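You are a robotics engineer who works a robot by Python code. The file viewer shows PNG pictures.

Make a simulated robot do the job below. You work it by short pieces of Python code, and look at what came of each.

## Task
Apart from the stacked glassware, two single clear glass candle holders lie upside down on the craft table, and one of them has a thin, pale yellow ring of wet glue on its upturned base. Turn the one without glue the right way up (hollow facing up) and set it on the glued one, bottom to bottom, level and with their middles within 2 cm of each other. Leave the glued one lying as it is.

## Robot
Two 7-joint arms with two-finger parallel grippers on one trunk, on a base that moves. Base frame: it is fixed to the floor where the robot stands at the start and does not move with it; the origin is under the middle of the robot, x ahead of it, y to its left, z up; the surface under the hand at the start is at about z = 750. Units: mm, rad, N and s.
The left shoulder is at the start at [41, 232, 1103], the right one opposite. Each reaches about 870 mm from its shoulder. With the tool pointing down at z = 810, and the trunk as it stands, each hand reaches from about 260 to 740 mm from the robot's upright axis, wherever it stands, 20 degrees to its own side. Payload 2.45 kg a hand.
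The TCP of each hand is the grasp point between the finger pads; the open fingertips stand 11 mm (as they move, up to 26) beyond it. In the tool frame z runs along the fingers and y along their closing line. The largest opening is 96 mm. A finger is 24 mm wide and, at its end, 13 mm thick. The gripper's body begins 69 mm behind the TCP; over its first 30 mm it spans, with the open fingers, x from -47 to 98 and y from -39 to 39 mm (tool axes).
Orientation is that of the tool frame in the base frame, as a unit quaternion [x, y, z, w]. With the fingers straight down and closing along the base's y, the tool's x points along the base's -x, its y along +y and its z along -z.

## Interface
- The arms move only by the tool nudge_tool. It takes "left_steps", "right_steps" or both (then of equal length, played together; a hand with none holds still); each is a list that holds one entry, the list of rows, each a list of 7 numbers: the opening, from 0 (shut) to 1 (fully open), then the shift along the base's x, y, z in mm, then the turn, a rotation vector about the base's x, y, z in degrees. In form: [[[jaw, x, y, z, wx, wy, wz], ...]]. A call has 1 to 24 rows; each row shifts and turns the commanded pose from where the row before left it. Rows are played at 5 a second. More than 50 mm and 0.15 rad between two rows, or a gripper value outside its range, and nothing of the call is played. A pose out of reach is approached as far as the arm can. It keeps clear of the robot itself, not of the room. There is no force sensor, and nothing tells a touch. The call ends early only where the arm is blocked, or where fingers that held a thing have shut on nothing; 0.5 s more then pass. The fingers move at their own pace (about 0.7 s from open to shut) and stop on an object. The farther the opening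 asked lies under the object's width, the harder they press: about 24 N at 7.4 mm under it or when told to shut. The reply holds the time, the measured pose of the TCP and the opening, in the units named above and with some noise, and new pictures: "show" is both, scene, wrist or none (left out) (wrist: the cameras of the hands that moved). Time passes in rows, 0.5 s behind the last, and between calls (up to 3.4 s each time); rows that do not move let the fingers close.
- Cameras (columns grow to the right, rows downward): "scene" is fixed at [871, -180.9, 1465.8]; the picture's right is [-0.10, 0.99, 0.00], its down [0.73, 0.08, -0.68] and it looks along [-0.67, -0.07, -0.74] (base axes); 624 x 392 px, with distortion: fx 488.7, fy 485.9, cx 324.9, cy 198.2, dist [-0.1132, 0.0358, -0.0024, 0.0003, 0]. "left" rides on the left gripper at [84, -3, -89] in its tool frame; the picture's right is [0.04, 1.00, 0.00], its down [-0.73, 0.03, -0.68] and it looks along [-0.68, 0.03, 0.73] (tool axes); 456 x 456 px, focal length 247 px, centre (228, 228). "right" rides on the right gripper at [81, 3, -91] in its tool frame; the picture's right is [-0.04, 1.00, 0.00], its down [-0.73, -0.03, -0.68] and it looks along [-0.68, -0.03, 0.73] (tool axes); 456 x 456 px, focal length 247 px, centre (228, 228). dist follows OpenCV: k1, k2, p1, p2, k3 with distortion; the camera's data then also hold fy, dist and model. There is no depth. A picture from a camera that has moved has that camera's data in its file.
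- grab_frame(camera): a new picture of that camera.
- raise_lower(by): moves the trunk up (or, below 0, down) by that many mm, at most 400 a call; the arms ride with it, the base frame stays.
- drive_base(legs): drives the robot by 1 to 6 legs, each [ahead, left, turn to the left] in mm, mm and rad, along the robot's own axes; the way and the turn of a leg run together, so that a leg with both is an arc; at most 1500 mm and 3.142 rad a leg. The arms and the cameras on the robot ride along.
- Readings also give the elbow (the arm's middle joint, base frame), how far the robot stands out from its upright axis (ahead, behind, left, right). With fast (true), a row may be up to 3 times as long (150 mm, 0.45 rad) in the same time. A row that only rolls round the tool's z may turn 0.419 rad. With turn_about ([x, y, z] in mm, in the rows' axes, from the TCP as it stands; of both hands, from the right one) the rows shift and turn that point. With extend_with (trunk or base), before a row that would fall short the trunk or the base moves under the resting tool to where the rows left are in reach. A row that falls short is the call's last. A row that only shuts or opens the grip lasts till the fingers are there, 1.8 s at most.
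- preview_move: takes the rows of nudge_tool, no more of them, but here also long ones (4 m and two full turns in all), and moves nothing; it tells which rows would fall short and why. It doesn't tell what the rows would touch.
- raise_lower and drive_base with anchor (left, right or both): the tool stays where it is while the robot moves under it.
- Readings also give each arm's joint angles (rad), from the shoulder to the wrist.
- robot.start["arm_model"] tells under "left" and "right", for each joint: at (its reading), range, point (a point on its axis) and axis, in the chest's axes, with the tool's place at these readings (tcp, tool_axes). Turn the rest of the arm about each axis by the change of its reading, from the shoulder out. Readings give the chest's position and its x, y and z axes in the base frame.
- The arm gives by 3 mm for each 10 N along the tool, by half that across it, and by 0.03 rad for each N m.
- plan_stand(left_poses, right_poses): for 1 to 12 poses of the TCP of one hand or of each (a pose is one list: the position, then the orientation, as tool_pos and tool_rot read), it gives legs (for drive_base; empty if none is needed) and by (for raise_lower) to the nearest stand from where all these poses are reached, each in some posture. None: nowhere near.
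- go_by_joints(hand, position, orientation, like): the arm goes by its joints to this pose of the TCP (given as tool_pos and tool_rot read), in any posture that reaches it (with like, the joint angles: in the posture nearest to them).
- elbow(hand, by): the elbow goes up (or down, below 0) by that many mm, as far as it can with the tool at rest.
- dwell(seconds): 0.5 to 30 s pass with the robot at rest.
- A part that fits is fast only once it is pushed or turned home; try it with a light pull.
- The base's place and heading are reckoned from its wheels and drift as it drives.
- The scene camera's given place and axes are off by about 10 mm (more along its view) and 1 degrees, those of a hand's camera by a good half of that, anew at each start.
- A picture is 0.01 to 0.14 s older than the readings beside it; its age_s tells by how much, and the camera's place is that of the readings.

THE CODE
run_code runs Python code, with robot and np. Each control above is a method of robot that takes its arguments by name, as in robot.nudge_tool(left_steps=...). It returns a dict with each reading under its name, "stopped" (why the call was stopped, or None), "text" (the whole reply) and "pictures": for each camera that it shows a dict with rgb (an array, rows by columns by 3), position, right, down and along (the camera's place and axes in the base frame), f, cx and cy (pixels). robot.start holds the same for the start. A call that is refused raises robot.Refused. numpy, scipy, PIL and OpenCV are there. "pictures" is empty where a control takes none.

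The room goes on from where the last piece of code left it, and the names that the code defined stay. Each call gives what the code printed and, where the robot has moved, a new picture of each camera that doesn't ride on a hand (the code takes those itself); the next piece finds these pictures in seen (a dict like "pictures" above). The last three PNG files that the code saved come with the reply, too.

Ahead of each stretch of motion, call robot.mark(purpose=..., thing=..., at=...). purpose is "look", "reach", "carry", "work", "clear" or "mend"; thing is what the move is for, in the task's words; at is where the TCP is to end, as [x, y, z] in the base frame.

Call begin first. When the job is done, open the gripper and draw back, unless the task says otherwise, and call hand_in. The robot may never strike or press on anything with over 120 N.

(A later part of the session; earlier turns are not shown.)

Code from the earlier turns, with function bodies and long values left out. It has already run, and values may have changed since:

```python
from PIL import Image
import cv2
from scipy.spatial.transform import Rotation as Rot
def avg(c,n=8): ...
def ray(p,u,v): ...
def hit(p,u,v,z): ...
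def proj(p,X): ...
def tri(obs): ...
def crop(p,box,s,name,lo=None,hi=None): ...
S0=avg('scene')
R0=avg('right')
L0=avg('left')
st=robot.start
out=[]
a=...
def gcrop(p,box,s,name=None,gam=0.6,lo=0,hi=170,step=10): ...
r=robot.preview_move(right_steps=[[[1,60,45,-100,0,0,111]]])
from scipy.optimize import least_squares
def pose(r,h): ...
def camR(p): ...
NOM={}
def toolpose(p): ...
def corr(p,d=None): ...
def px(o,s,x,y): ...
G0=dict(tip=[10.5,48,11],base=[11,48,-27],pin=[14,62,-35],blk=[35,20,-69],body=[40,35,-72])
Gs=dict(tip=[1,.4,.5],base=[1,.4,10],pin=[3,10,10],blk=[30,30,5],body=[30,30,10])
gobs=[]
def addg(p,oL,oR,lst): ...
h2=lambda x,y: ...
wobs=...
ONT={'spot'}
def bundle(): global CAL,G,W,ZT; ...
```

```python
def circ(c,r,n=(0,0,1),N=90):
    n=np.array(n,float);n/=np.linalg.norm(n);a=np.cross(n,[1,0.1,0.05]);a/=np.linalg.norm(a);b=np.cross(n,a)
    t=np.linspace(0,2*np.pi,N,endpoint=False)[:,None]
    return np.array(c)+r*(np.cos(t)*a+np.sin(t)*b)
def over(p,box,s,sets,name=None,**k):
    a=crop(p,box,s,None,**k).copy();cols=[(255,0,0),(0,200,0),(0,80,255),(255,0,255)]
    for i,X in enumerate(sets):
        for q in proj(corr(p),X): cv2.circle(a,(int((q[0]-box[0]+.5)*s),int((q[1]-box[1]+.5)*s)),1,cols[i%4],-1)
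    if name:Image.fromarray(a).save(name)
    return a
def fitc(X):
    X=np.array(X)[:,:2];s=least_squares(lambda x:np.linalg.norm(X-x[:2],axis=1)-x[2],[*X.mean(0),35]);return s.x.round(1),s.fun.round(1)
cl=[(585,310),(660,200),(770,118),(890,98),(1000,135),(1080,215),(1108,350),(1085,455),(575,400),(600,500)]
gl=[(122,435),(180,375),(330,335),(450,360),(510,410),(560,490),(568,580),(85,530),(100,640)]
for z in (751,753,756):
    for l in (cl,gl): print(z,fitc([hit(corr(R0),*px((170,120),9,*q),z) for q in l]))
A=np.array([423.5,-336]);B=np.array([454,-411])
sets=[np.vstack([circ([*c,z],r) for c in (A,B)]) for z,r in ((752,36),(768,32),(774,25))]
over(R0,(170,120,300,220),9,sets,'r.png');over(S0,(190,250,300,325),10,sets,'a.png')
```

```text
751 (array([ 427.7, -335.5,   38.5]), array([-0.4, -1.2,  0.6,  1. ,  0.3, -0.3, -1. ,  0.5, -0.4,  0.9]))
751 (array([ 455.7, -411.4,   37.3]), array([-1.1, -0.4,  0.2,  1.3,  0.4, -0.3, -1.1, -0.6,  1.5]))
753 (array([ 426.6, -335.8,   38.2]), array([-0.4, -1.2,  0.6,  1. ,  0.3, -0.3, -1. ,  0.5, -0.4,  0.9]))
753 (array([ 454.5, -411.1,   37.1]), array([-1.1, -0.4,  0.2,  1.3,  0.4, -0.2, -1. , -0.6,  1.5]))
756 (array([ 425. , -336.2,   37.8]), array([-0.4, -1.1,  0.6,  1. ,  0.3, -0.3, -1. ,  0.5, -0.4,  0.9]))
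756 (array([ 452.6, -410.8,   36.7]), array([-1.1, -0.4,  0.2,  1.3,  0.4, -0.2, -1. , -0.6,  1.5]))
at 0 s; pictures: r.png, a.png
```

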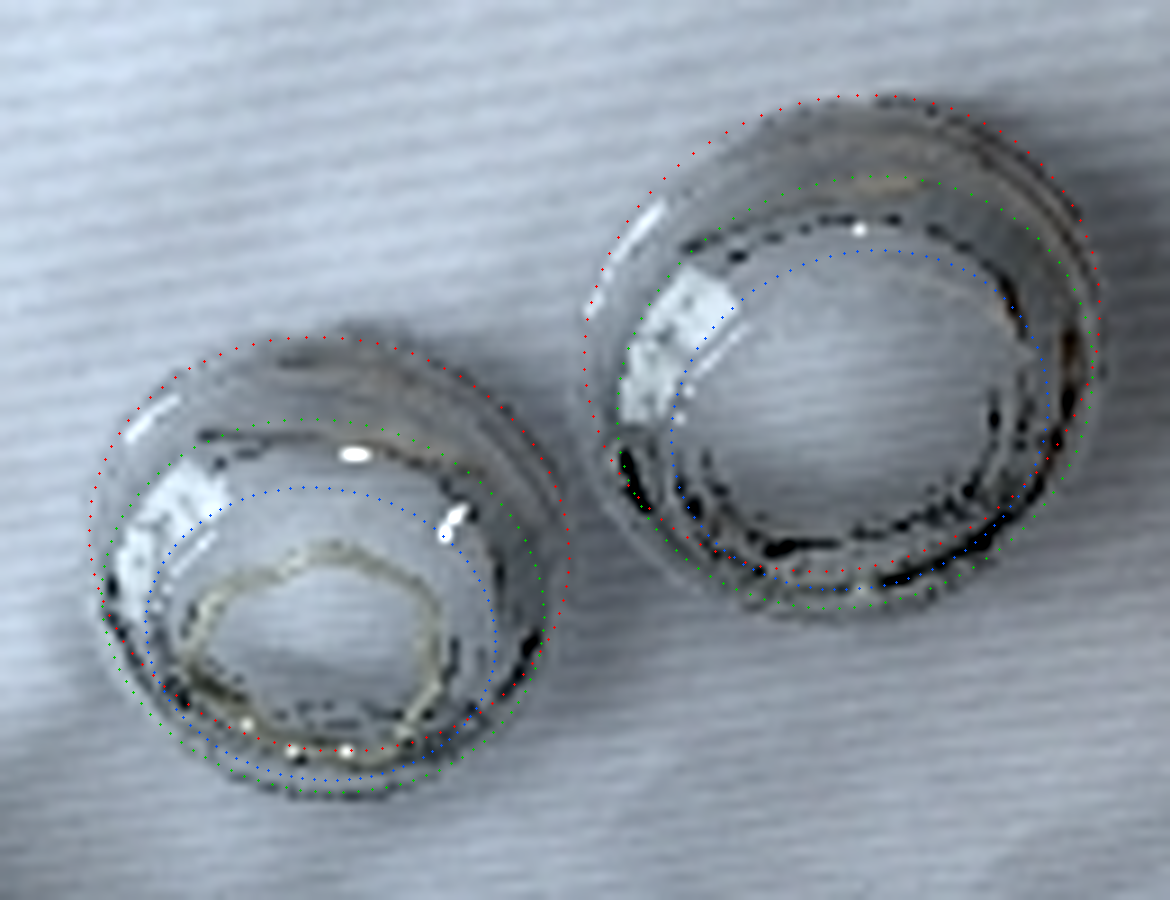

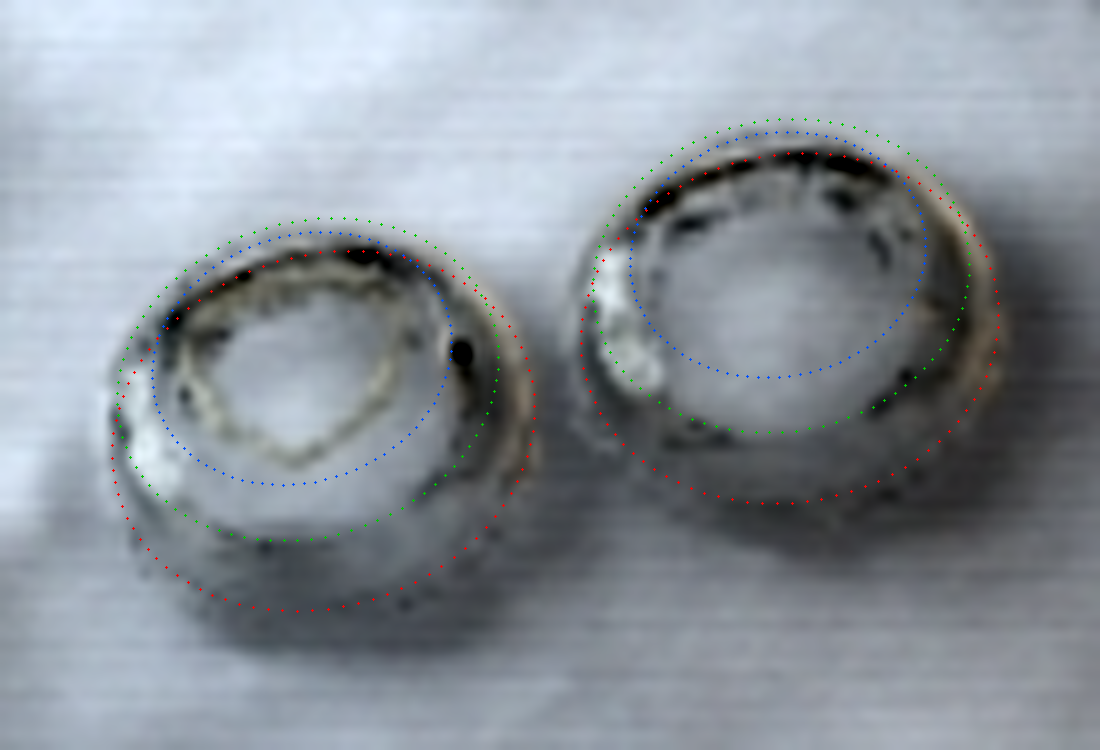

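```python
A=np.array([425.5,-336]);B=np.array([455.5,-411])
AM=st['arm_model']
def fk(h,q,ch):
    m=AM[h];R=np.eye(3);t=np.zeros(3);pts=[];ax=[]
    for i in range(7):
        p=np.array(m['point'][i]);a=np.array(m['axis'][i]);a=a/np.linalg.norm(a)
        pts.append(R@p+t);ax.append(R@a)
        Ri=cv2.Rodrigues(a*(q[i]-m['at'][i]))[0]
        t=t+R@(p-Ri@p);R=R@Ri
    cp,cR=ch
    return cp+cR@(R@np.array(m['tcp'])+t),cR@R@np.array(m['tool_axes']).T,cp+np.array(pts)@cR.T,np.array(ax)@cR.T
def chest(r): return np.array(r['chest position']),np.array(r['chest axes']).T
for h in('left','right'):print(fk(h,st[h+'_joint angles'],chest(st))[:3])
def Rz(d):return Rot.from_euler('z',d,degrees=True).as_matrix()
def Rx(d):return Rot.from_euler('x',d,degrees=True).as_matrix()
def Ry(d):return Rot.from_euler('y',d,degrees=True).as_matrix()
DOWN=np.diag([-1.,1,-1])
def ik(h,q,ch,t,R,it=30):
    q=np.array(q,float);rg=np.array(AM[h]['range'])
    for k in range(it):
        p,Q,pts,ax=fk(h,q,ch)
        e=np.r_[(t-p)/300,Rot.from_matrix(R@Q.T).as_rotvec()]
        if np.linalg.norm(e)<1e-3:break
        J=np.vstack([np.cross(ax,p-pts).T/300,ax.T])
        q=np.clip(q+J.T@np.linalg.solve(J@J.T+1e-3*np.eye(6),e),rg[:,0]+.03,rg[:,1]-.03)
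    return q,np.linalg.norm(e)
def track(h,q,ch,t,R,n=12):
    p0,Q0=fk(h,q,ch)[:2];w=Rot.from_matrix(R@Q0.T).as_rotvec();em=0
    for s in np.linspace(0,1,n+1)[1:]:
        q,e=ik(h,q,ch,p0+s*(np.array(t)-p0),Rot.from_rotvec(s*w).as_matrix()@Q0);em=max(em,e)
    return q,em
bo=np.array([545.,-223]);be1=np.array([.175,.985]);be2=np.array([-.985,.175])
def boxd(X):
    X=np.atleast_2d(X);a=(X[:,:2]-bo)@be1;b=(X[:,:2]-bo)@be2
    return np.linalg.norm(np.stack([np.maximum(0,np.maximum(-a,a-245)),np.maximum(0,np.maximum(-b,b-185)),np.maximum(0,X[:,2]-970)],1),axis=1)
def clear(h,q,ch):
    p,Q,pts,ax=fk(h,q,ch);s=np.linspace(0,1,15)[:,None]
    return [round(boxd(pts[i]+s*(pts[j]-pts[i])).min()) for i,j in((1,3),(3,5))]
def mkch(x,y,hd,up):
    cp,cR=chest(st);return Rz(hd)@cp+[x,y,up],Rz(hd)@cR
for cand in [(-30,-200,-20,0),(-30,-200,-20,100),(-45,-300,-9,0),(-45,-300,-9,100),(-45,-300,-9,180),(-40,-250,-18,0),(-40,-250,-18,100),(-40,-250,-18,180),(0,0,-40,0),(0,0,-40,100),(-15,-100,-30,0),(-15,-100,-30,100),(-45,-300,0,0),(-45,-300,0,100)]:
    ch=mkch(*cand)
    q,e=track('left',st['left_joint angles'],ch,[*B,800],Rz(-60)@DOWN)
    print(cand,q.round(2),round(e,3),fk('left',q,ch)[2][3].round(),clear('left',q,ch))
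    q,e=track('right',st['right_joint angles'],ch,[*A,770],Rz(-40)@DOWN)
    print('        R',q.round(2),round(e,3),fk('right',q,ch)[2][3].round(),clear('right',q,ch))
```

```text
(array([ 448.79879091,  -21.4169379 , 1007.13136218]), array([[-1.00000265, -0.00014326,  0.00260675],
       [-0.00013639,  1.00000909, -0.00216821],
       [-0.0026069 , -0.00219466, -1.00001165]]), array([[  42.06539   ,  161.20338   , 1103.37858   ],
       [  42.0442883 ,  232.2039    , 1103.36430296],
       [ 142.6648485 ,  253.73636735, 1104.99923083],
       [ 383.46551526,  275.59351511, 1118.00149546],
       [ 424.6806266 ,  183.33959699, 1149.52636771],
       [ 448.21989065,  -20.89543375, 1213.75725292],
       [ 448.38205714,  -21.09463226, 1158.72982462]]))
(array([ 352.8966136 , -379.74186752,  953.89018944]), array([[-1.00001853, -0.00009632,  0.00110724],
       [-0.00009647,  1.00001161, -0.0028371 ],
       [-0.00111095, -0.00279337, -1.00002953]]), array([[  42.05035   , -161.59873   , 1103.34537   ],
       [  42.07145536, -232.59925   , 1103.35964065],
       [  56.1017074 , -332.9720538 , 1085.27556791],
       [ 117.93894417, -564.73781131, 1051.87328552],
       [ 207.2635375 , -520.39015824, 1087.46115063],
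       [ 352.65985248, -379.16805975, 1160.49539369],
       [ 352.68439471, -379.35453956, 1105.47850057]]))
(-30, -200, -20, 0) [ 1.43  0.13 -1.51  1.3  -1.81  1.54 -2.67] 0.0 [ 409.  -97. 1024.] [54, 48]
        R [ 1.07  0.13 -1.15  1.52 -2.21  1.81 -1.62] 0.001 [ 196. -549.  918.] [395, 132]
(-30, -200, -20, 100) [ 1.3   0.08 -1.59  1.15 -1.89  1.37 -2.74] 0.0 [ 390. -108. 1078.] [108, 84]
        R [ 0.89  0.09 -1.12  1.35 -2.41  1.67 -1.76] 0.001 [ 167. -521.  969.] [385, 132]
(-45, -300, -9, 0) [ 1.43  0.16 -1.52  1.38 -1.81  1.54 -2.81] 0.0 [ 367. -106. 1023.] [54, 48]
        R [ 1.06  0.11 -1.15  1.51 -2.22  1.82 -1.41] 0.001 [ 244. -591.  916.] [417, 132]
(-45, -300, -9, 100) [ 1.3   0.11 -1.61  1.24 -1.9   1.38 -2.87] 0.0 [ 351. -119. 1077.] [110, 87]
        R [ 0.88  0.06 -1.11  1.34 -2.43  1.67 -1.56] 0.001 [ 209. -569.  967.] [409, 132]
(-45, -300, -9, 180) [ 1.19  0.04 -1.67  1.02 -1.94  1.23 -2.96] 0.0 [ 330. -142. 1121.] [157, 119]
        R [ 0.79 -0.   -1.09  1.12 -2.55  1.49 -1.67] 0.0 [ 189. -544. 1026.] [398, 132]
(-40, -250, -18, 0) [ 1.42  0.23 -1.5   1.42 -1.81  1.55 -2.69] 0.0 [ 402.  -98. 1022.] [52, 47]
        R [ 1.09  0.05 -1.18  1.45 -2.21  1.8  -1.55] 0.001 [ 211. -565.  924.] [404, 132]
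(-40, -250, -18, 100) [ 1.3   0.19 -1.59  1.27 -1.9   1.38 -2.75] 0.0 [ 385. -109. 1077.] [107, 84]
        R [ 0.91  0.01 -1.15  1.28 -2.42  1.65 -1.69] 0.001 [ 180. -539.  975.] [393, 132]
(-40, -250, -18, 180) [ 1.19  0.11 -1.65  1.06 -1.95  1.24 -2.84] 0.0 [ 363. -129. 1121.] [152, 114]
        R [ 0.81 -0.06 -1.13  1.04 -2.53  1.47 -1.8 ] 0.0 [ 164. -509. 1034.] [381, 132]
(0, 0, -40, 0) [ 1.47 -0.04 -1.47  0.79 -1.79  1.5  -2.67] 0.0 [ 411.  -97. 1036.] [66, 56]
        R [ 1.16  0.09 -1.13  1.24 -2.19  1.73 -2.15] 0.001 [ 116. -403.  945.] [326, 132]
(0, 0, -40, 100) [ 1.33 -0.17 -1.52  0.49 -1.83  1.32 -2.82] 0.0 [ 367. -117. 1092.] [122, 95]
        R [ 1.01  0.02 -1.11  1.04 -2.35  1.56 -2.27] 0.001 [ 110. -369. 1003.] [312, 132]
(-15, -100, -30, 0) [ 1.45  0.07 -1.49  1.11 -1.8   1.53 -2.62] 0.0 [ 424.  -95. 1028.] [58, 50]
        R [ 1.09  0.14 -1.14  1.44 -2.2   1.79 -1.86] 0.001 [ 150. -488.  926.] [366, 132]
(-15, -100, -30, 100) [ 1.31  0.   -1.57  0.93 -1.87  1.36 -2.7 ] 0.0 [ 400. -107. 1081.] [111, 86]
        R [ 0.93  0.09 -1.11  1.27 -2.39  1.63 -1.99] 0.001 [ 131. -456.  980.] [353, 132]
(-45, -300, 0, 0) [ 1.45 -0.06 -1.54  1.19 -1.8   1.53 -2.93] 0.0 [ 329. -120. 1027.] [73, 53]
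        R [ 0.99  0.28 -1.05  1.67 -2.22  1.87 -1.33] 0.001 [ 268. -602.  902.] [422, 132]
(-45, -300, 0, 100) [ 1.34 -0.12 -1.69  1.02 -1.82  1.33 -2.97] 0.027 [ 314. -138. 1089.] [132, 99]
        R [ 0.8   0.23 -1.01  1.51 -2.44  1.72 -1.48] 0.0 [ 228. -584.  953.] [416, 132]
at 0 s; pictures: none, as the robot has not moved
```

```python
def toolhit(p,uv,x):
    t,R=toolpose(p);q=corr(p);o=R.T@(q['position']-t);d=R.T@ray(q,*uv);return o+d*(x-o[0])/d[0]
# top of the pin caps: knuckle and root
print(toolhit(R0,px((20,180),5,185,420),12.2),toolhit(R0,px((20,180),5,538,934),12.2),toolhit(R0,px((270,180),5,950-750,924),12.2))
print(toolhit(L0,px((10,160),5,160,370),12.2),toolhit(L0,px((10,160),5,555,920),12.2),toolhit(L0,px((280,160),5,945-750,929),12.2))
def margin(h,q):
    rg=np.array(AM[h]['range']);return np.minimum(q-rg[:,0],rg[:,1]-q).min().round(2)
ch0=chest(st);ch1=mkch(0,0,0,150)
for psi in(-60,):
    qr,e=track('right',st['right_joint angles'],ch0,[*A,770],Rz(psi)@DOWN);print('pick',qr.round(2),e,fk('right',qr,ch0)[2][3])
    for H in ([430,-120,1130],[450,-170,1130],[400,-100,1130]):
      for az in (0,-15,-30):
        RR=Rz(az)@Rx(90)@Rz(psi-az)@DOWN;RL=Rz(az)@Rx(-90)@Rz(-90-(psi-az))@DOWN
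        q1,e1=track('right',qr,ch1,H,RR);q2,e2=track('left',st['left_joint angles'],ch1,np.array(H)-70*RL[:,2],RL)
        print(H,az,round(RR[:,1]@RL[:,1],3),RR[:,0].round(2),RL[:,0].round(2))
        print('   R',q1.round(2),round(e1,3),margin('right',q1),fk('right',q1,ch1)[2][3].round())
        print('   L',q2.round(2),round(e2,3),margin('left',q2),fk('left',q2,ch1)[2][3].round(),clear('left',q2,ch1))
print(robot.preview_move(right_steps=[[[1,68.6,45,-110,0,0,-60],[1,0,0,-72,0,0,0]]])['text'])
```

```text
[ 12.2        -62.10244345 -30.54366059] [ 12.2        -24.29767334 -66.84942746] [ 12.2         23.90200211 -67.19444561]
[ 12.2        -62.18712869 -30.40214273] [ 12.2        -24.0976405  -66.88428251] [ 12.2         24.14836886 -66.7736897 ]
pick [ 0.6   0.99 -0.6   1.97 -2.05  1.74 -1.43] 7.54810311026851e-06 [ 161.58365545 -509.40549431  936.57727566]
[430, -120, 1130] 0 -0.0 [-0.5   0.    0.87] [-0.87  0.   -0.5 ]
   R [ 0.41  0.55 -0.13  1.96 -1.09  1.27 -1.5 ] 0.0 0.55 [ 161. -408.  981.]
   L [ 0.7   0.49 -0.71  1.98 -1.27  0.77 -2.97] 0.006 0.03 [ 236.  377. 1008.] [370, 193]
[430, -120, 1130] -15 0.0 [-0.68  0.18  0.71] [-0.68  0.18 -0.71]
   R [ 0.26  0.58 -0.07  2.15 -1.28  1.   -1.64] 0.0 0.36 [ 118. -419.  974.]
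   L [ 0.6  -0.12 -0.13  1.69 -1.55  1.67 -2.97] 0.323 0.03 [230. 186. 968.] [222, 146]
[430, -120, 1130] -30 -0.0 [-0.75  0.43  0.5 ] [-0.43  0.25 -0.87]
   R [ 0.14  0.64 -0.1   2.33 -1.61  0.71 -1.66] 0.0 0.18 [  83. -436.  979.]
   L [ 0.78 -0.26 -0.    1.36 -1.57  1.98 -2.97] 0.701 0.03 [ 273.  145. 1013.] [169, 124]
[450, -170, 1130] 0 -0.0 [-0.5   0.    0.87] [-0.87  0.   -0.5 ]
   R [ 0.44  0.61 -0.08  1.84 -0.99  1.36 -1.58] 0.0 0.65 [ 165. -427.  997.]
   L [ 0.8   0.39 -0.82  1.86 -1.31  0.71 -2.97] 0.001 0.03 [ 267.  341. 1017.] [326, 170]
[450, -170, 1130] -15 0.0 [-0.68  0.18  0.71] [-0.68  0.18 -0.71]
   R [ 0.28  0.63  0.01  2.03 -1.14  1.09 -1.74] 0.0 0.48 [ 120. -436.  986.]
   L [ 0.67 -0.14 -0.25  1.56 -1.56  1.54 -2.97] 0.383 0.03 [250. 178. 984.] [202, 125]
[450, -170, 1130] -30 -0.0 [-0.75  0.43  0.5 ] [-0.43  0.25 -0.87]
   R [ 0.13  0.68  0.03  2.22 -1.38  0.79 -1.82] 0.0 0.29 [  80. -448.  987.]
   L [ 0.86 -0.27 -0.11  1.18 -1.57  1.85 -2.97] 0.803 0.03 [ 292.  139. 1036.] [158, 118]
[400, -100, 1130] 0 -0.0 [-0.5   0.    0.87] [-0.87  0.   -0.5 ]
   R [ 0.34  0.55 -0.14  2.09 -1.13  1.2  -1.46] 0.0 0.43 [ 142. -408.  974.]
   L [ 0.66  0.6  -0.73  2.1  -1.23  0.71 -2.97] 0.002 0.03 [ 216.  410. 1015.] [405, 204]
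[400, -100, 1130] -15 0.0 [-0.68  0.18  0.71] [-0.68  0.18 -0.71]
   R [ 0.2   0.59 -0.1   2.27 -1.35  0.94 -1.59] 0.0 0.25 [  99. -420.  970.]
   L [ 0.52 -0.11 -0.09  1.83 -1.54  1.71 -2.97] 0.265 0.03 [207. 191. 954.] [243, 160]
[400, -100, 1130] -30 -0.0 [-0.75  0.43  0.5 ] [-0.43  0.25 -0.87]
   R [ 0.08  0.66 -0.14  2.43 -1.73  0.66 -1.56] 0.0 0.08 [  67. -439.  978.]
   L [ 0.69 -0.25  0.01  1.52 -1.52  1.98 -2.97] 0.618 0.03 [252. 149. 993.] [184, 128]
every row is in reach
at 0 s; pictures: scene
```

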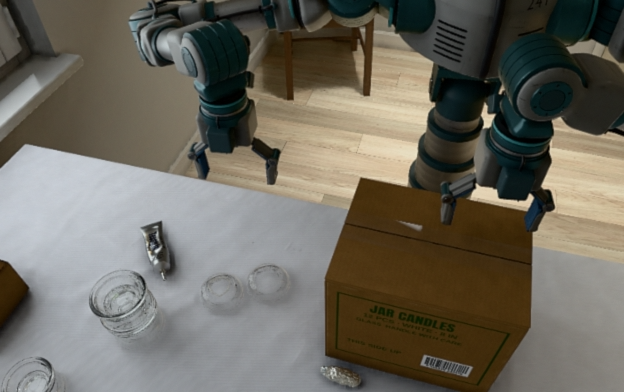

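```python
from scipy.interpolate import CubicSpline
from scipy.spatial.transform import RotationSpline
last=st
def rows(h,way,jaw,n=None,v=32,w=0.125,ease=0.6):
    t0,R0_=pose(last,h);T=np.array([t0]+[np.array(a,float) for a,b in way]);Rs=Rot.from_matrix([R0_]+[b for a,b in way])
    d=np.maximum(np.linalg.norm(np.diff(T,axis=0),axis=1)/v,(Rs[1:]*Rs[:-1].inv()).magnitude()/w)+1e-6
    s=np.r_[0,np.cumsum(d)]
    if n is None:n=max(2,int(np.ceil(s[-1]*(1+ease*.5))))
    u=np.linspace(0,1,n+1);u=(1-ease)*u+ease*(3*u*u-2*u**3)
    X=CubicSpline(s,T,bc_type='natural')(u*s[-1]);from scipy.spatial.transform import Slerp
    Q=Slerp(s,Rs)(np.clip(u*s[-1],0,s[-1]))
    J=np.full(n,jaw) if np.isscalar(jaw) else np.linspace(jaw[0],jaw[1],n+1)[1:]
    return [np.c_[J,np.diff(X,axis=0),(Q[1:]*Q[:-1].inv()).as_rotvec(degrees=True)].round(3).tolist()]
def show(r):
    global last;last=r;print(r['stopped']);print(r['text'])
def shot(c,n=8):
    p=avg(c,n);p['cam']=c;return p
RP=Rz(-45)@DOWN
robot.mark(purpose='reach',thing='candle holder without glue',at=[425.5,-336,772])
show(robot.nudge_tool(right_steps=rows('right',[([*A,815],RP)],1)))
R1=shot('right');S1=shot('scene')
sets=[np.vstack([circ([*c,z],r) for c in (A,B)]) for z,r in ((752,37.5),(774,25))]
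Image.fromarray(R1['rgb'].astype(np.uint8)).resize((1368,1368),Image.BICUBIC).save('r.png')
over(R1,(130,110,320,300),7,sets,'a.png',lo=60,hi=190)
for n in W:print(n,proj(corr(R1),W[n]))
```

```text
None
t: 2.5
left_tool_pos: [452.7, -25.2, 1003.9]
left_tool_rot: [0.0, 1.0, 0.001, 0.0]
left_opening: 96.0
left_joint angles: [1.689, 0.209, -1.271, 1.656, -1.529, 1.871, -1.684]
left_elbow: [381.7, 270.2, 1117.6]
right_tool_pos: [423.2, -336.7, 815.5]
right_tool_rot: [0.379, 0.925, -0.001, -0.001]
right_opening: 96.0
right_joint angles: [0.775, 1.082, -0.712, 2.033, -1.908, 1.756, -1.614]
right_elbow: [171.3, -525.3, 979.6]
right joints allow a turn about the tool's z of: [4.712, -1.396]
trunk travel left (down, up): [-272.0, 295.0]
robot x, y, heading: [-2.6, -2.8, 0.002]
stands out: [499.0, 276.0, 338.0, 609.0]
chest position: [26.8, -2.8, 1104.2]
chest axes: [[0.9944, 0.0003, -0.1057], [0.0, 1.0, 0.0023], [0.1057, -0.0023, 0.9944]]
spot [[ 71.53395744 126.00523354]]
noz [[127.48172071 297.53368759]]
t1 [[-35.6830601  251.42065297]]
t2 [[-15.42565458 277.3593266 ]]
bx1 [[4308.46235945 2755.1239527 ]]
bx2 [[-774.07665032  245.5622142 ]]
bx3 [[-313.26555459  331.11407006]]
at 2 s; pictures: scene, r.png, a.png
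```

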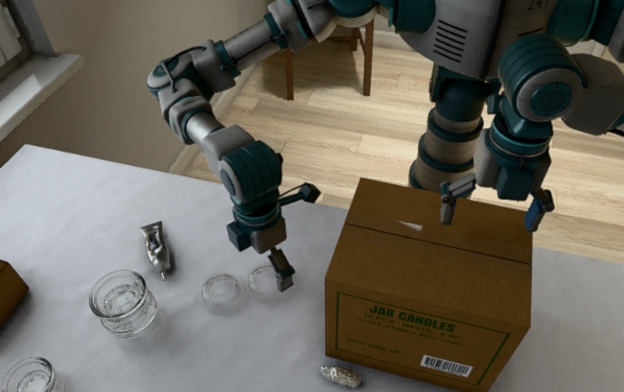

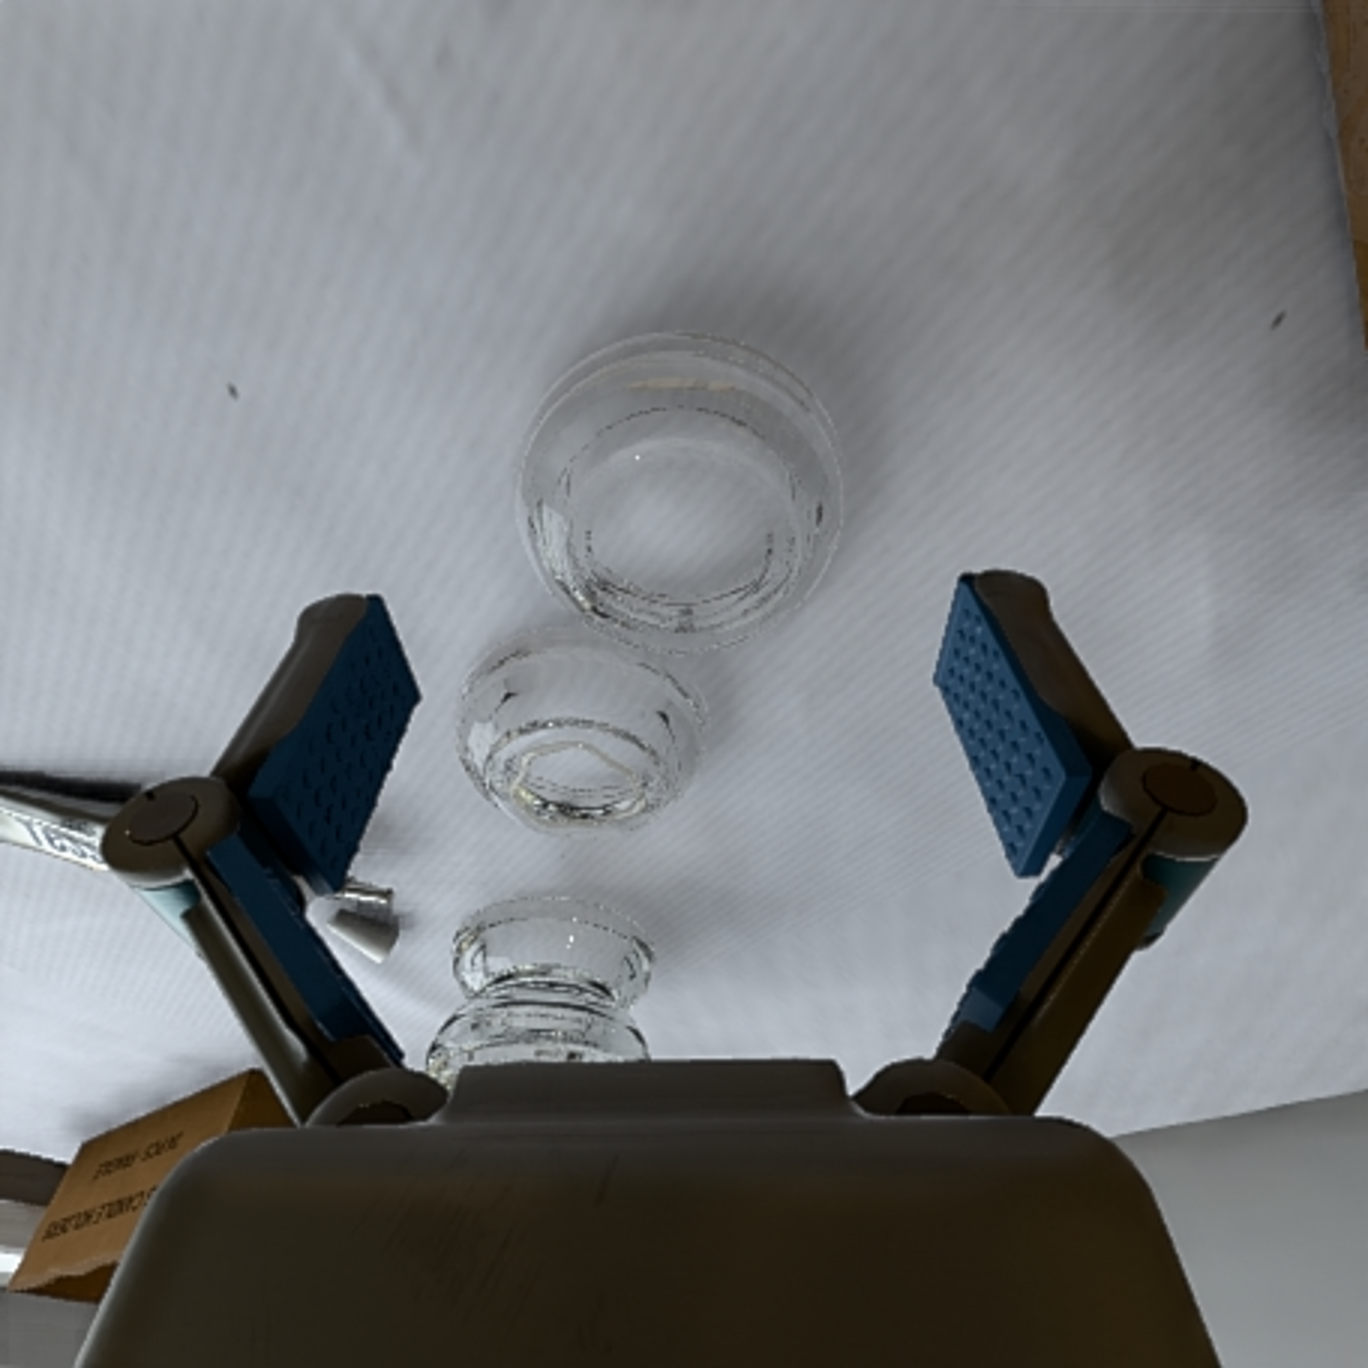

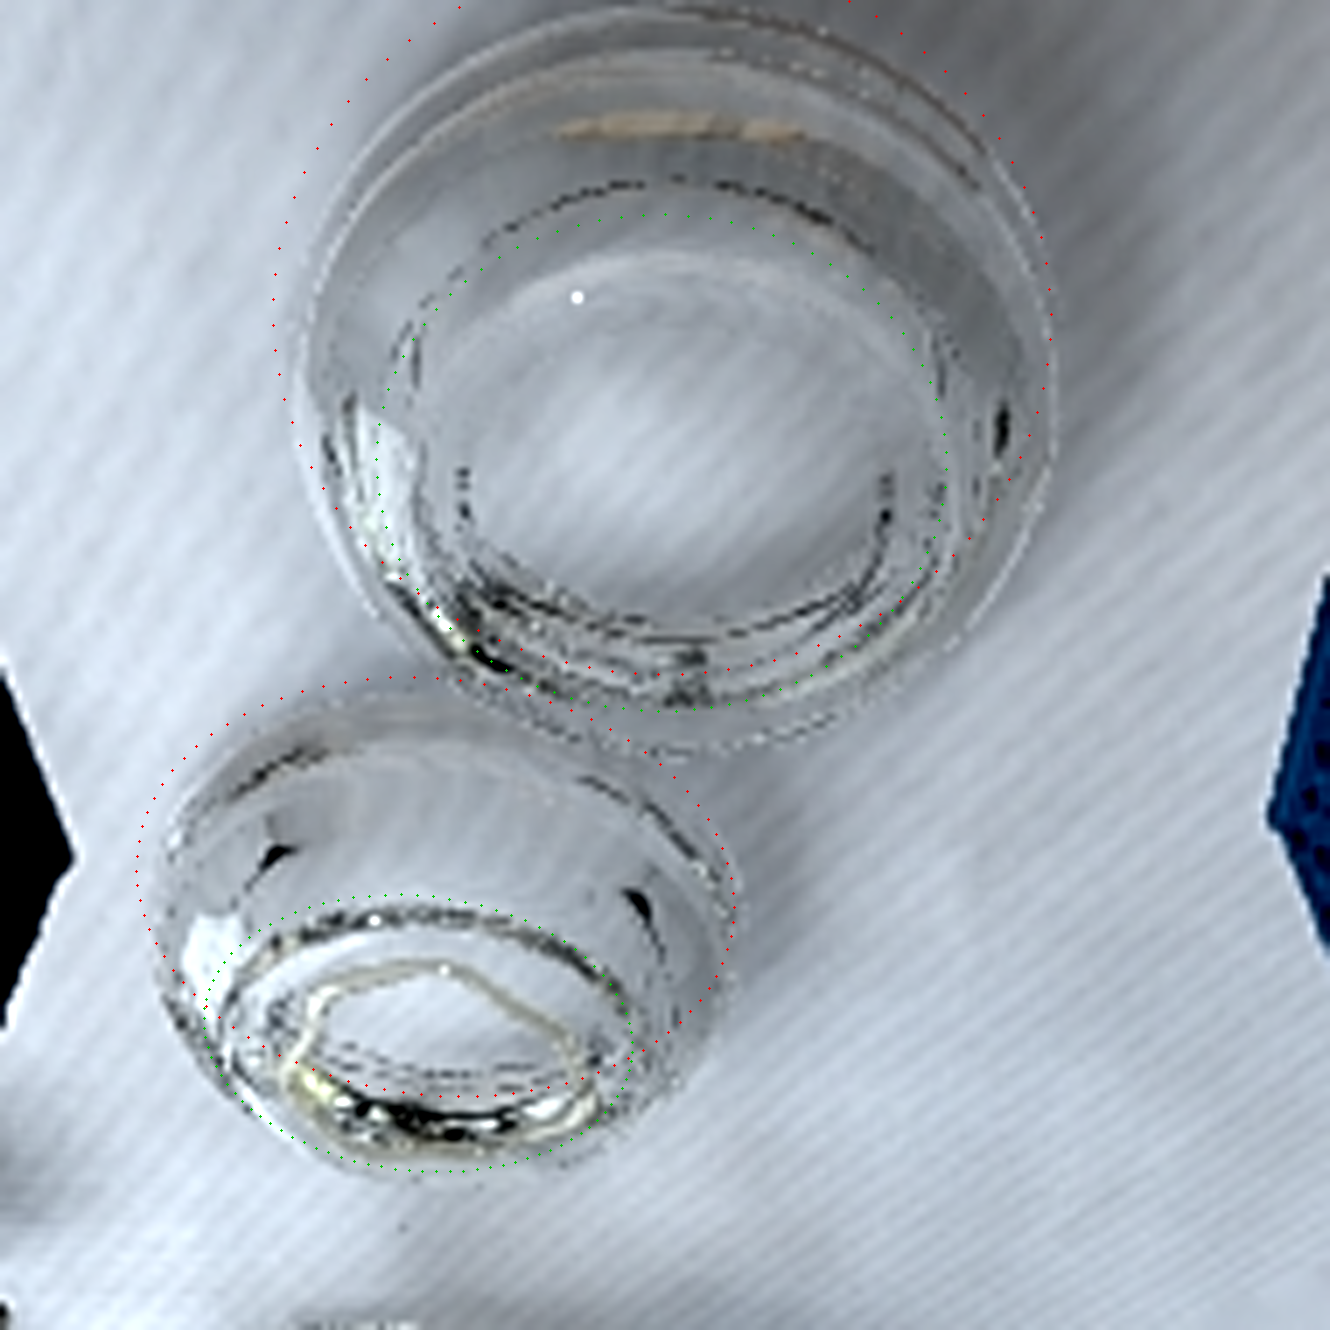

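```python
def blob(p,uv,r=5):
    g=p['rgb'].mean(2).astype(np.float32);d=cv2.GaussianBlur(g,(0,0),3)-cv2.GaussianBlur(g,(0,0),.8)
    u,v=int(round(uv[0])),int(round(uv[1]));w=d[v-r:v+r+1,u-r:u+r+1];j,i=np.unravel_index(w.argmax(),w.shape);u+=i-r;v+=j-r
    w=np.maximum(d[v-2:v+3,u-2:u+3]-d[v,u]*.4,0);k=np.arange(-2,3)
    return u+(w.sum(0)*k).sum()/w.sum(),v+(w.sum(1)*k).sum()/w.sum(),d[v,u]
for uv in [(77,130),(426,106),(187,285)]:
    b=blob(R1,uv);X=hit(corr(R1),b[0],b[1],749);print(b,X)
    for p in (R0,S0):
        q=proj(corr(p),X)[0];print('  ',q,blob(p,q,4))
def ortho(p,z,x0=280,x1=560,y0=-500,y1=-200,s=2):
    xs,ys=np.meshgrid(np.arange(x0,x1,1/s),np.arange(y0,y1,1/s),indexing='ij')
    q=proj(corr(p),np.c_[xs.ravel(),ys.ravel(),np.full(xs.size,z)]).reshape(*xs.shape,2).astype(np.float32)
    return cv2.remap(p['rgb'].astype(np.float32),q[...,0],q[...,1],cv2.INTER_CUBIC)
def hp(a):
    g=a.mean(2);return np.clip(128+12*(cv2.GaussianBlur(g,(0,0),1.2)-cv2.GaussianBlur(g,(0,0),12)),0,255).astype(np.uint8)
Image.fromarray(np.hstack([hp(ortho(p,750)) for p in (R0,R1,S0)])).save('a.png')
print(toolpose(R1),pose(last,'right'))
gcrop(S1,(220,200,330,310),10,'b.png')
```

```text
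(np.float64(77.11797398997285), np.float64(129.92381011612775), np.float32(40.688217)) [ 343.23452417 -383.94632776  749.        ]
   [221.45446613  89.05248937] (np.float64(222.3372389829798), np.float64(85.7966079807287), np.float32(28.511887))
   [251.63889192 243.79548065] (np.float64(252.57525253034396), np.float64(242.19509985281664), np.float32(7.0249176))
(np.float64(425.5832417555184), np.float64(106.32330718236607), np.float32(27.0643)) [ 490.12019497 -228.12315412  749.        ]
   [334.79098282 197.24609502] (np.float64(331.0741456816534), np.float64(191.86901553378863), np.float32(14.2982025))
   [326.08842107 323.71928488] (np.float64(326.17277027379544), np.float64(322.9953821372565), np.float32(21.560951))
(np.float64(187.23518787323968), np.float64(284.8911020491367), np.float32(6.100281)) [ 496.49050327 -474.05563384  749.        ]
   [166.90560508 206.73144846] (np.float64(167.46597342790892), np.float64(205.83294429060052), np.float32(4.1746674))
   [179.37748204 310.30848581] (np.float64(181.01611258748716), np.float64(309.7658848689592), np.float32(3.6201172))
(array([ 426.10493782, -336.98925565,  816.18848399]), array([[-0.71111487,  0.70307239,  0.00220558],
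       [ 0.70307417,  0.71111652,  0.00004606],
       [-0.00153604,  0.00158344, -0.99999757]])) (array([ 423.2, -336.7,  815.5]), array([[-0.71250555,  0.70166162, -0.00260991],
       [ 0.70166562,  0.71250555, -0.0010928 ],
       [ 0.0010928 , -0.00260991, -0.999996  ]]))
at 2 s; pictures: a.png, b.png
```

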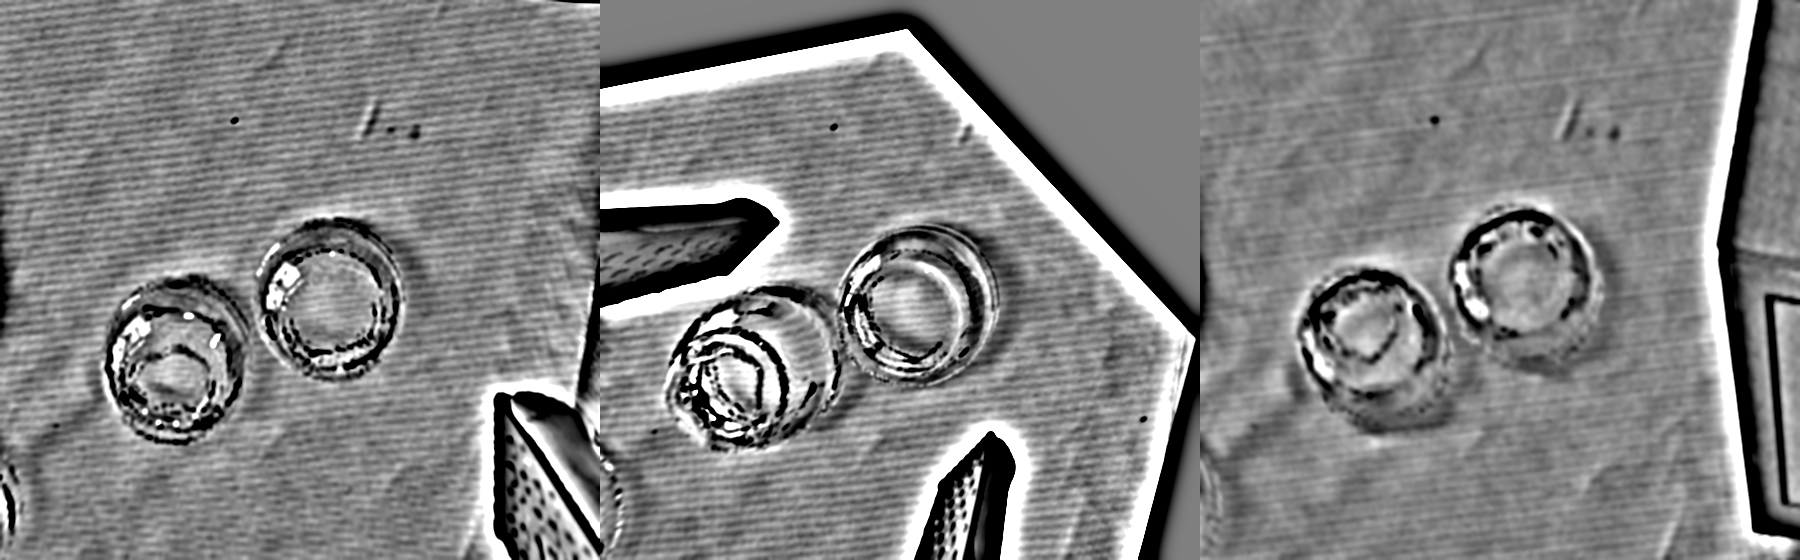

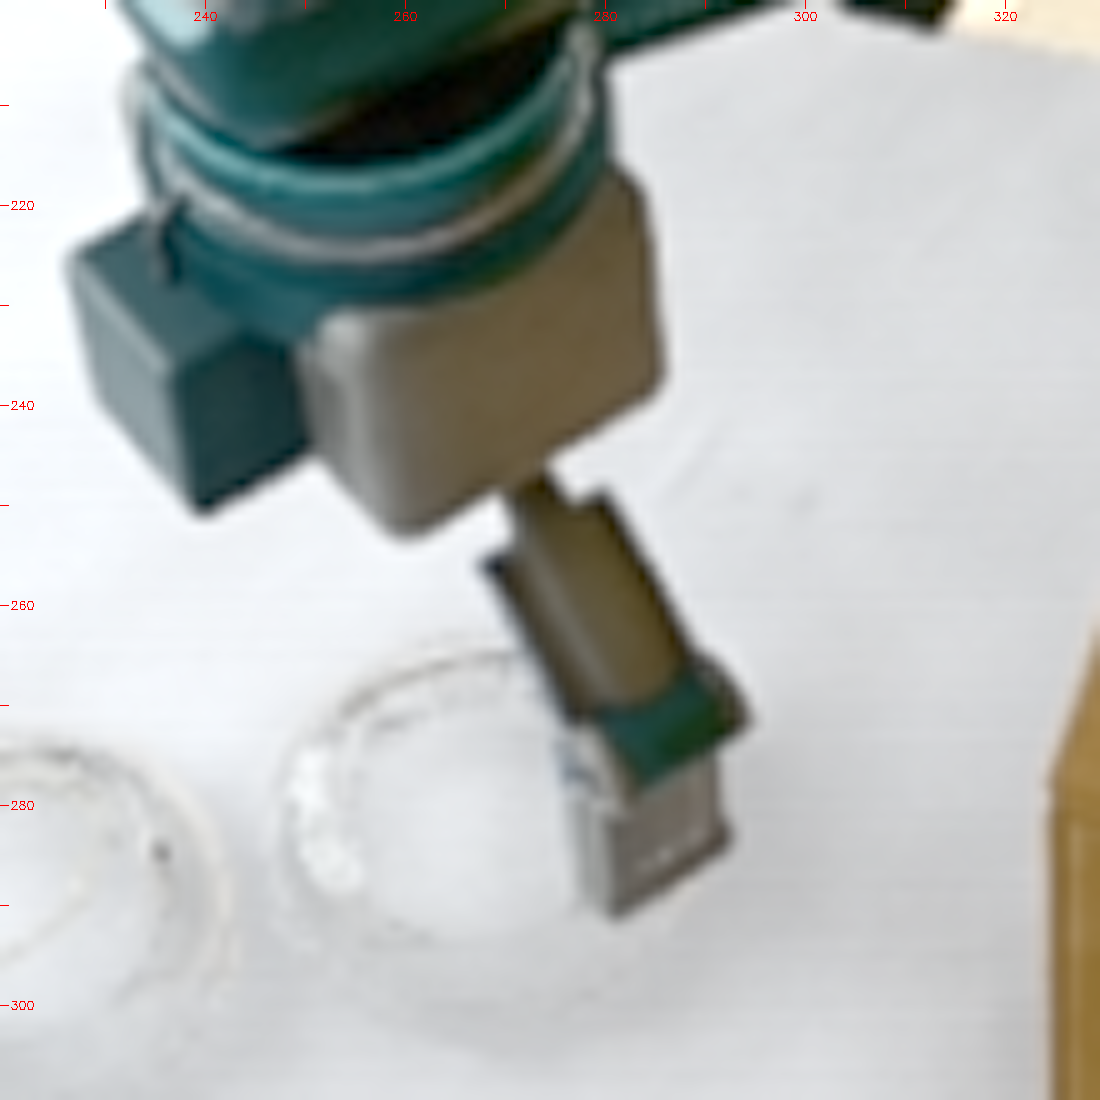

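```python
for i in range(4):
    p=robot.grab_frame(camera='right')['pictures']['right'];print(p['position'],p['along'],p['right'])
print(R1['position'],R1['along'],R0['position'],R0['along'])
NOM['right']=(np.array([81,3,-91.]),NOM['right'][1]);NOM['left']=(np.array([84,-3,-89.]),NOM['left'][1])
gobs=[(g[0],toolpose(g[0]),*g[2:]) if g[0]['cam']!='scene' else g for g in gobs]
wobs['spot']=[(S0,252.58,242.2),(R0,222.34,85.8),(R1,77.12,129.92)]
wobs['spot3']=[(R0,167.47,205.83),(R1,187.24,284.89)]
ONT={'spot','spot3'}
bundle()
Image.fromarray(np.hstack([hp(ortho(p,ZT)) for p in (R0,R1,S0)])).save('a.png')
print(toolpose(R1)[0],toolpose(R0)[0])
```

```text
[ 369.5 -278.3  905.3] [ 0.4641 -0.4974 -0.7329] [ 0.7301  0.6833 -0.0015]
[ 369.5 -278.3  905.3] [ 0.4641 -0.4974 -0.7329] [ 0.7301  0.6833 -0.0015]
[ 369.5 -278.3  905.3] [ 0.4641 -0.4974 -0.7329] [ 0.7301  0.6833 -0.0015]
[ 369.5 -278.3  905.3] [ 0.4641 -0.4974 -0.7329] [ 0.7301  0.6833 -0.0015]
[ 369.5 -278.3  905.3] [ 0.4641 -0.4974 -0.7329] [ 275.7 -379.3 1040.4] [ 0.6772 -0.0271 -0.7354]
right spot [0.1 1.5]
scene [ 0.22 -2.51  0.37  0.04 -0.89 -0.41]
left [ 1.79  8.42  4.32 -0.69  0.27  0.27]
right [ 2.51 -2.85 -1.44 -0.43  0.16  0.36]
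tip [12.15 48.26 10.99]
base [ 11.33  49.79 -31.01]
pin [ 12.66  61.24 -34.72]
blk [ 20.13  15.29 -66.94]
body [ 25.32  29.46 -73.13]
spot [ 342.11 -383.88  748.26]
noz [ 450.96 -513.22  765.89]
t1 [ 309.42 -573.08  747.31]
t2 [ 331.14 -609.96  746.88]
bx1 [ 545.1  -223.45  968.67]
bx2 [588.18  16.18 968.83]
bx3 [498.47  30.15 969.38]
spot3 [ 495.68 -474.8   748.32]
table 748.2929822594639 1.403844173314043 sd [3.05 4.17 1.65 0.35 0.23 0.18 0.2  0.86 0.9  0.37 0.12 0.09 0.42 0.77 0.92 0.3  0.18 0.11]
[ 425.19179485 -337.37816587  814.4198905 ] [ 356.51783236 -382.11783236  949.23236434]
at 2 s; pictures: a.png
```

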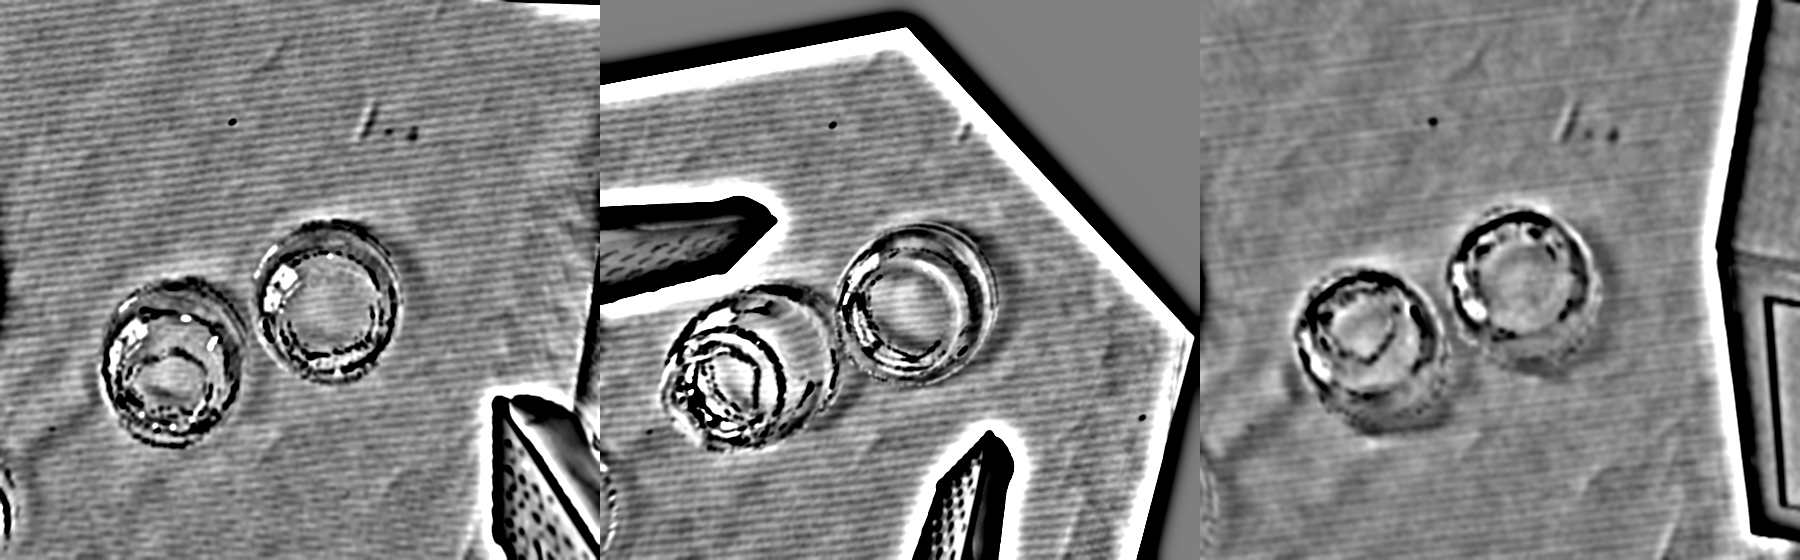

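```python
c1=[(305,330),(335,225),(395,138),(500,52),(640,5),(780,18),(900,72),(985,150),(1040,270),(1056,370)]
g1=[(165,860),(200,785),(290,712),(400,688),(500,703),(660,800),(720,865),(742,930)]
for z in (749,751,754):
    for l in (c1,g1): print(z,fitc([hit(corr(R1),*px((130,110),7,*q),z) for q in l]))
    for l in (cl,gl): print('   R0',z,fitc([hit(corr(R0),*px((170,120),9,*q),z) for q in l])[0])
print('glue',tri([(corr(S0),*px((190,250),10,295,362)),(corr(R0),*px((170,120),9,315,655)),(corr(R1),*px((130,110),7,440,1065))]))
for z in (770,773,776):
    print(z,fitc([hit(corr(R1),*px((130,110),7,*q),z) for q in [(225,1030),(250,970),(330,922),(430,912),(530,935),(600,980),(635,1040)]]))
A=np.array([427.5,-337.8]);B=np.array([456.5,-412])
sets=[np.vstack([circ([*c,z],r) for c in (A,B)]) for z,r in ((749.5,36),(757,35.5),(766,32),(773,25))]
over(R1,(140,100,300,290),7,sets,'a.png',lo=60,hi=190)
over(R0,(170,120,300,220),9,sets,'r.png');over(S0,(190,250,300,325),10,sets,'s.png')
```

```text
749 (array([ 428.6, -338.1,   36.9]), array([ 0.3, -0.1, -0.5, -0.1,  0.4,  0.2,  0. , -0. , -0.4,  0.2]))
749 (array([ 457.2, -413.4,   36.5]), array([-0.5, -0.6,  0.8,  1.2,  0.1, -2.3, -0.3,  1.6]))
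   R0 749 [ 429.  -336.6   38.6]
   R0 749 [ 457.2 -412.9   37.6]
751 (array([ 427.8, -337.3,   36.4]), array([ 0.3, -0.1, -0.5, -0.1,  0.4,  0.2,  0. , -0. , -0.4,  0.2]))
751 (array([ 456. , -411.6,   36.1]), array([-0.5, -0.6,  0.8,  1.2,  0.1, -2.3, -0.3,  1.6]))
   R0 751 [ 427.9 -336.9   38.4]
   R0 751 [ 455.9 -412.6   37.3]
754 (array([ 426.7, -336. ,   35.7]), array([ 0.3, -0.1, -0.5, -0.1,  0.4,  0.2,  0. , -0. , -0.4,  0.2]))
754 (array([ 454.3, -409. ,   35.4]), array([-0.5, -0.6,  0.8,  1.2,  0.1, -2.2, -0.3,  1.5]))
   R0 754 [ 426.3 -337.3   38. ]
   R0 754 [ 454.  -412.2   36.9]
glue (array([ 457.04255151, -412.76063181,  773.82970936]), [np.float64(0.5023667076589077), np.float64(0.8372158659891115), np.float64(1.0783493670556248)])
770 (array([ 458.5, -415. ,   24.7]), array([-0. , -0.1,  0.1,  0. , -0.1, -0.1,  0.1]))
773 (array([ 456.5, -411.9,   24.1]), array([-0. , -0.1,  0.1,  0. , -0.1, -0.1,  0.1]))
776 (array([ 454.5, -408.8,   23.6]), array([-0. , -0.1,  0.1,  0. , -0.1, -0.1,  0.1]))
at 2 s; pictures: a.png, r.png, s.png
```

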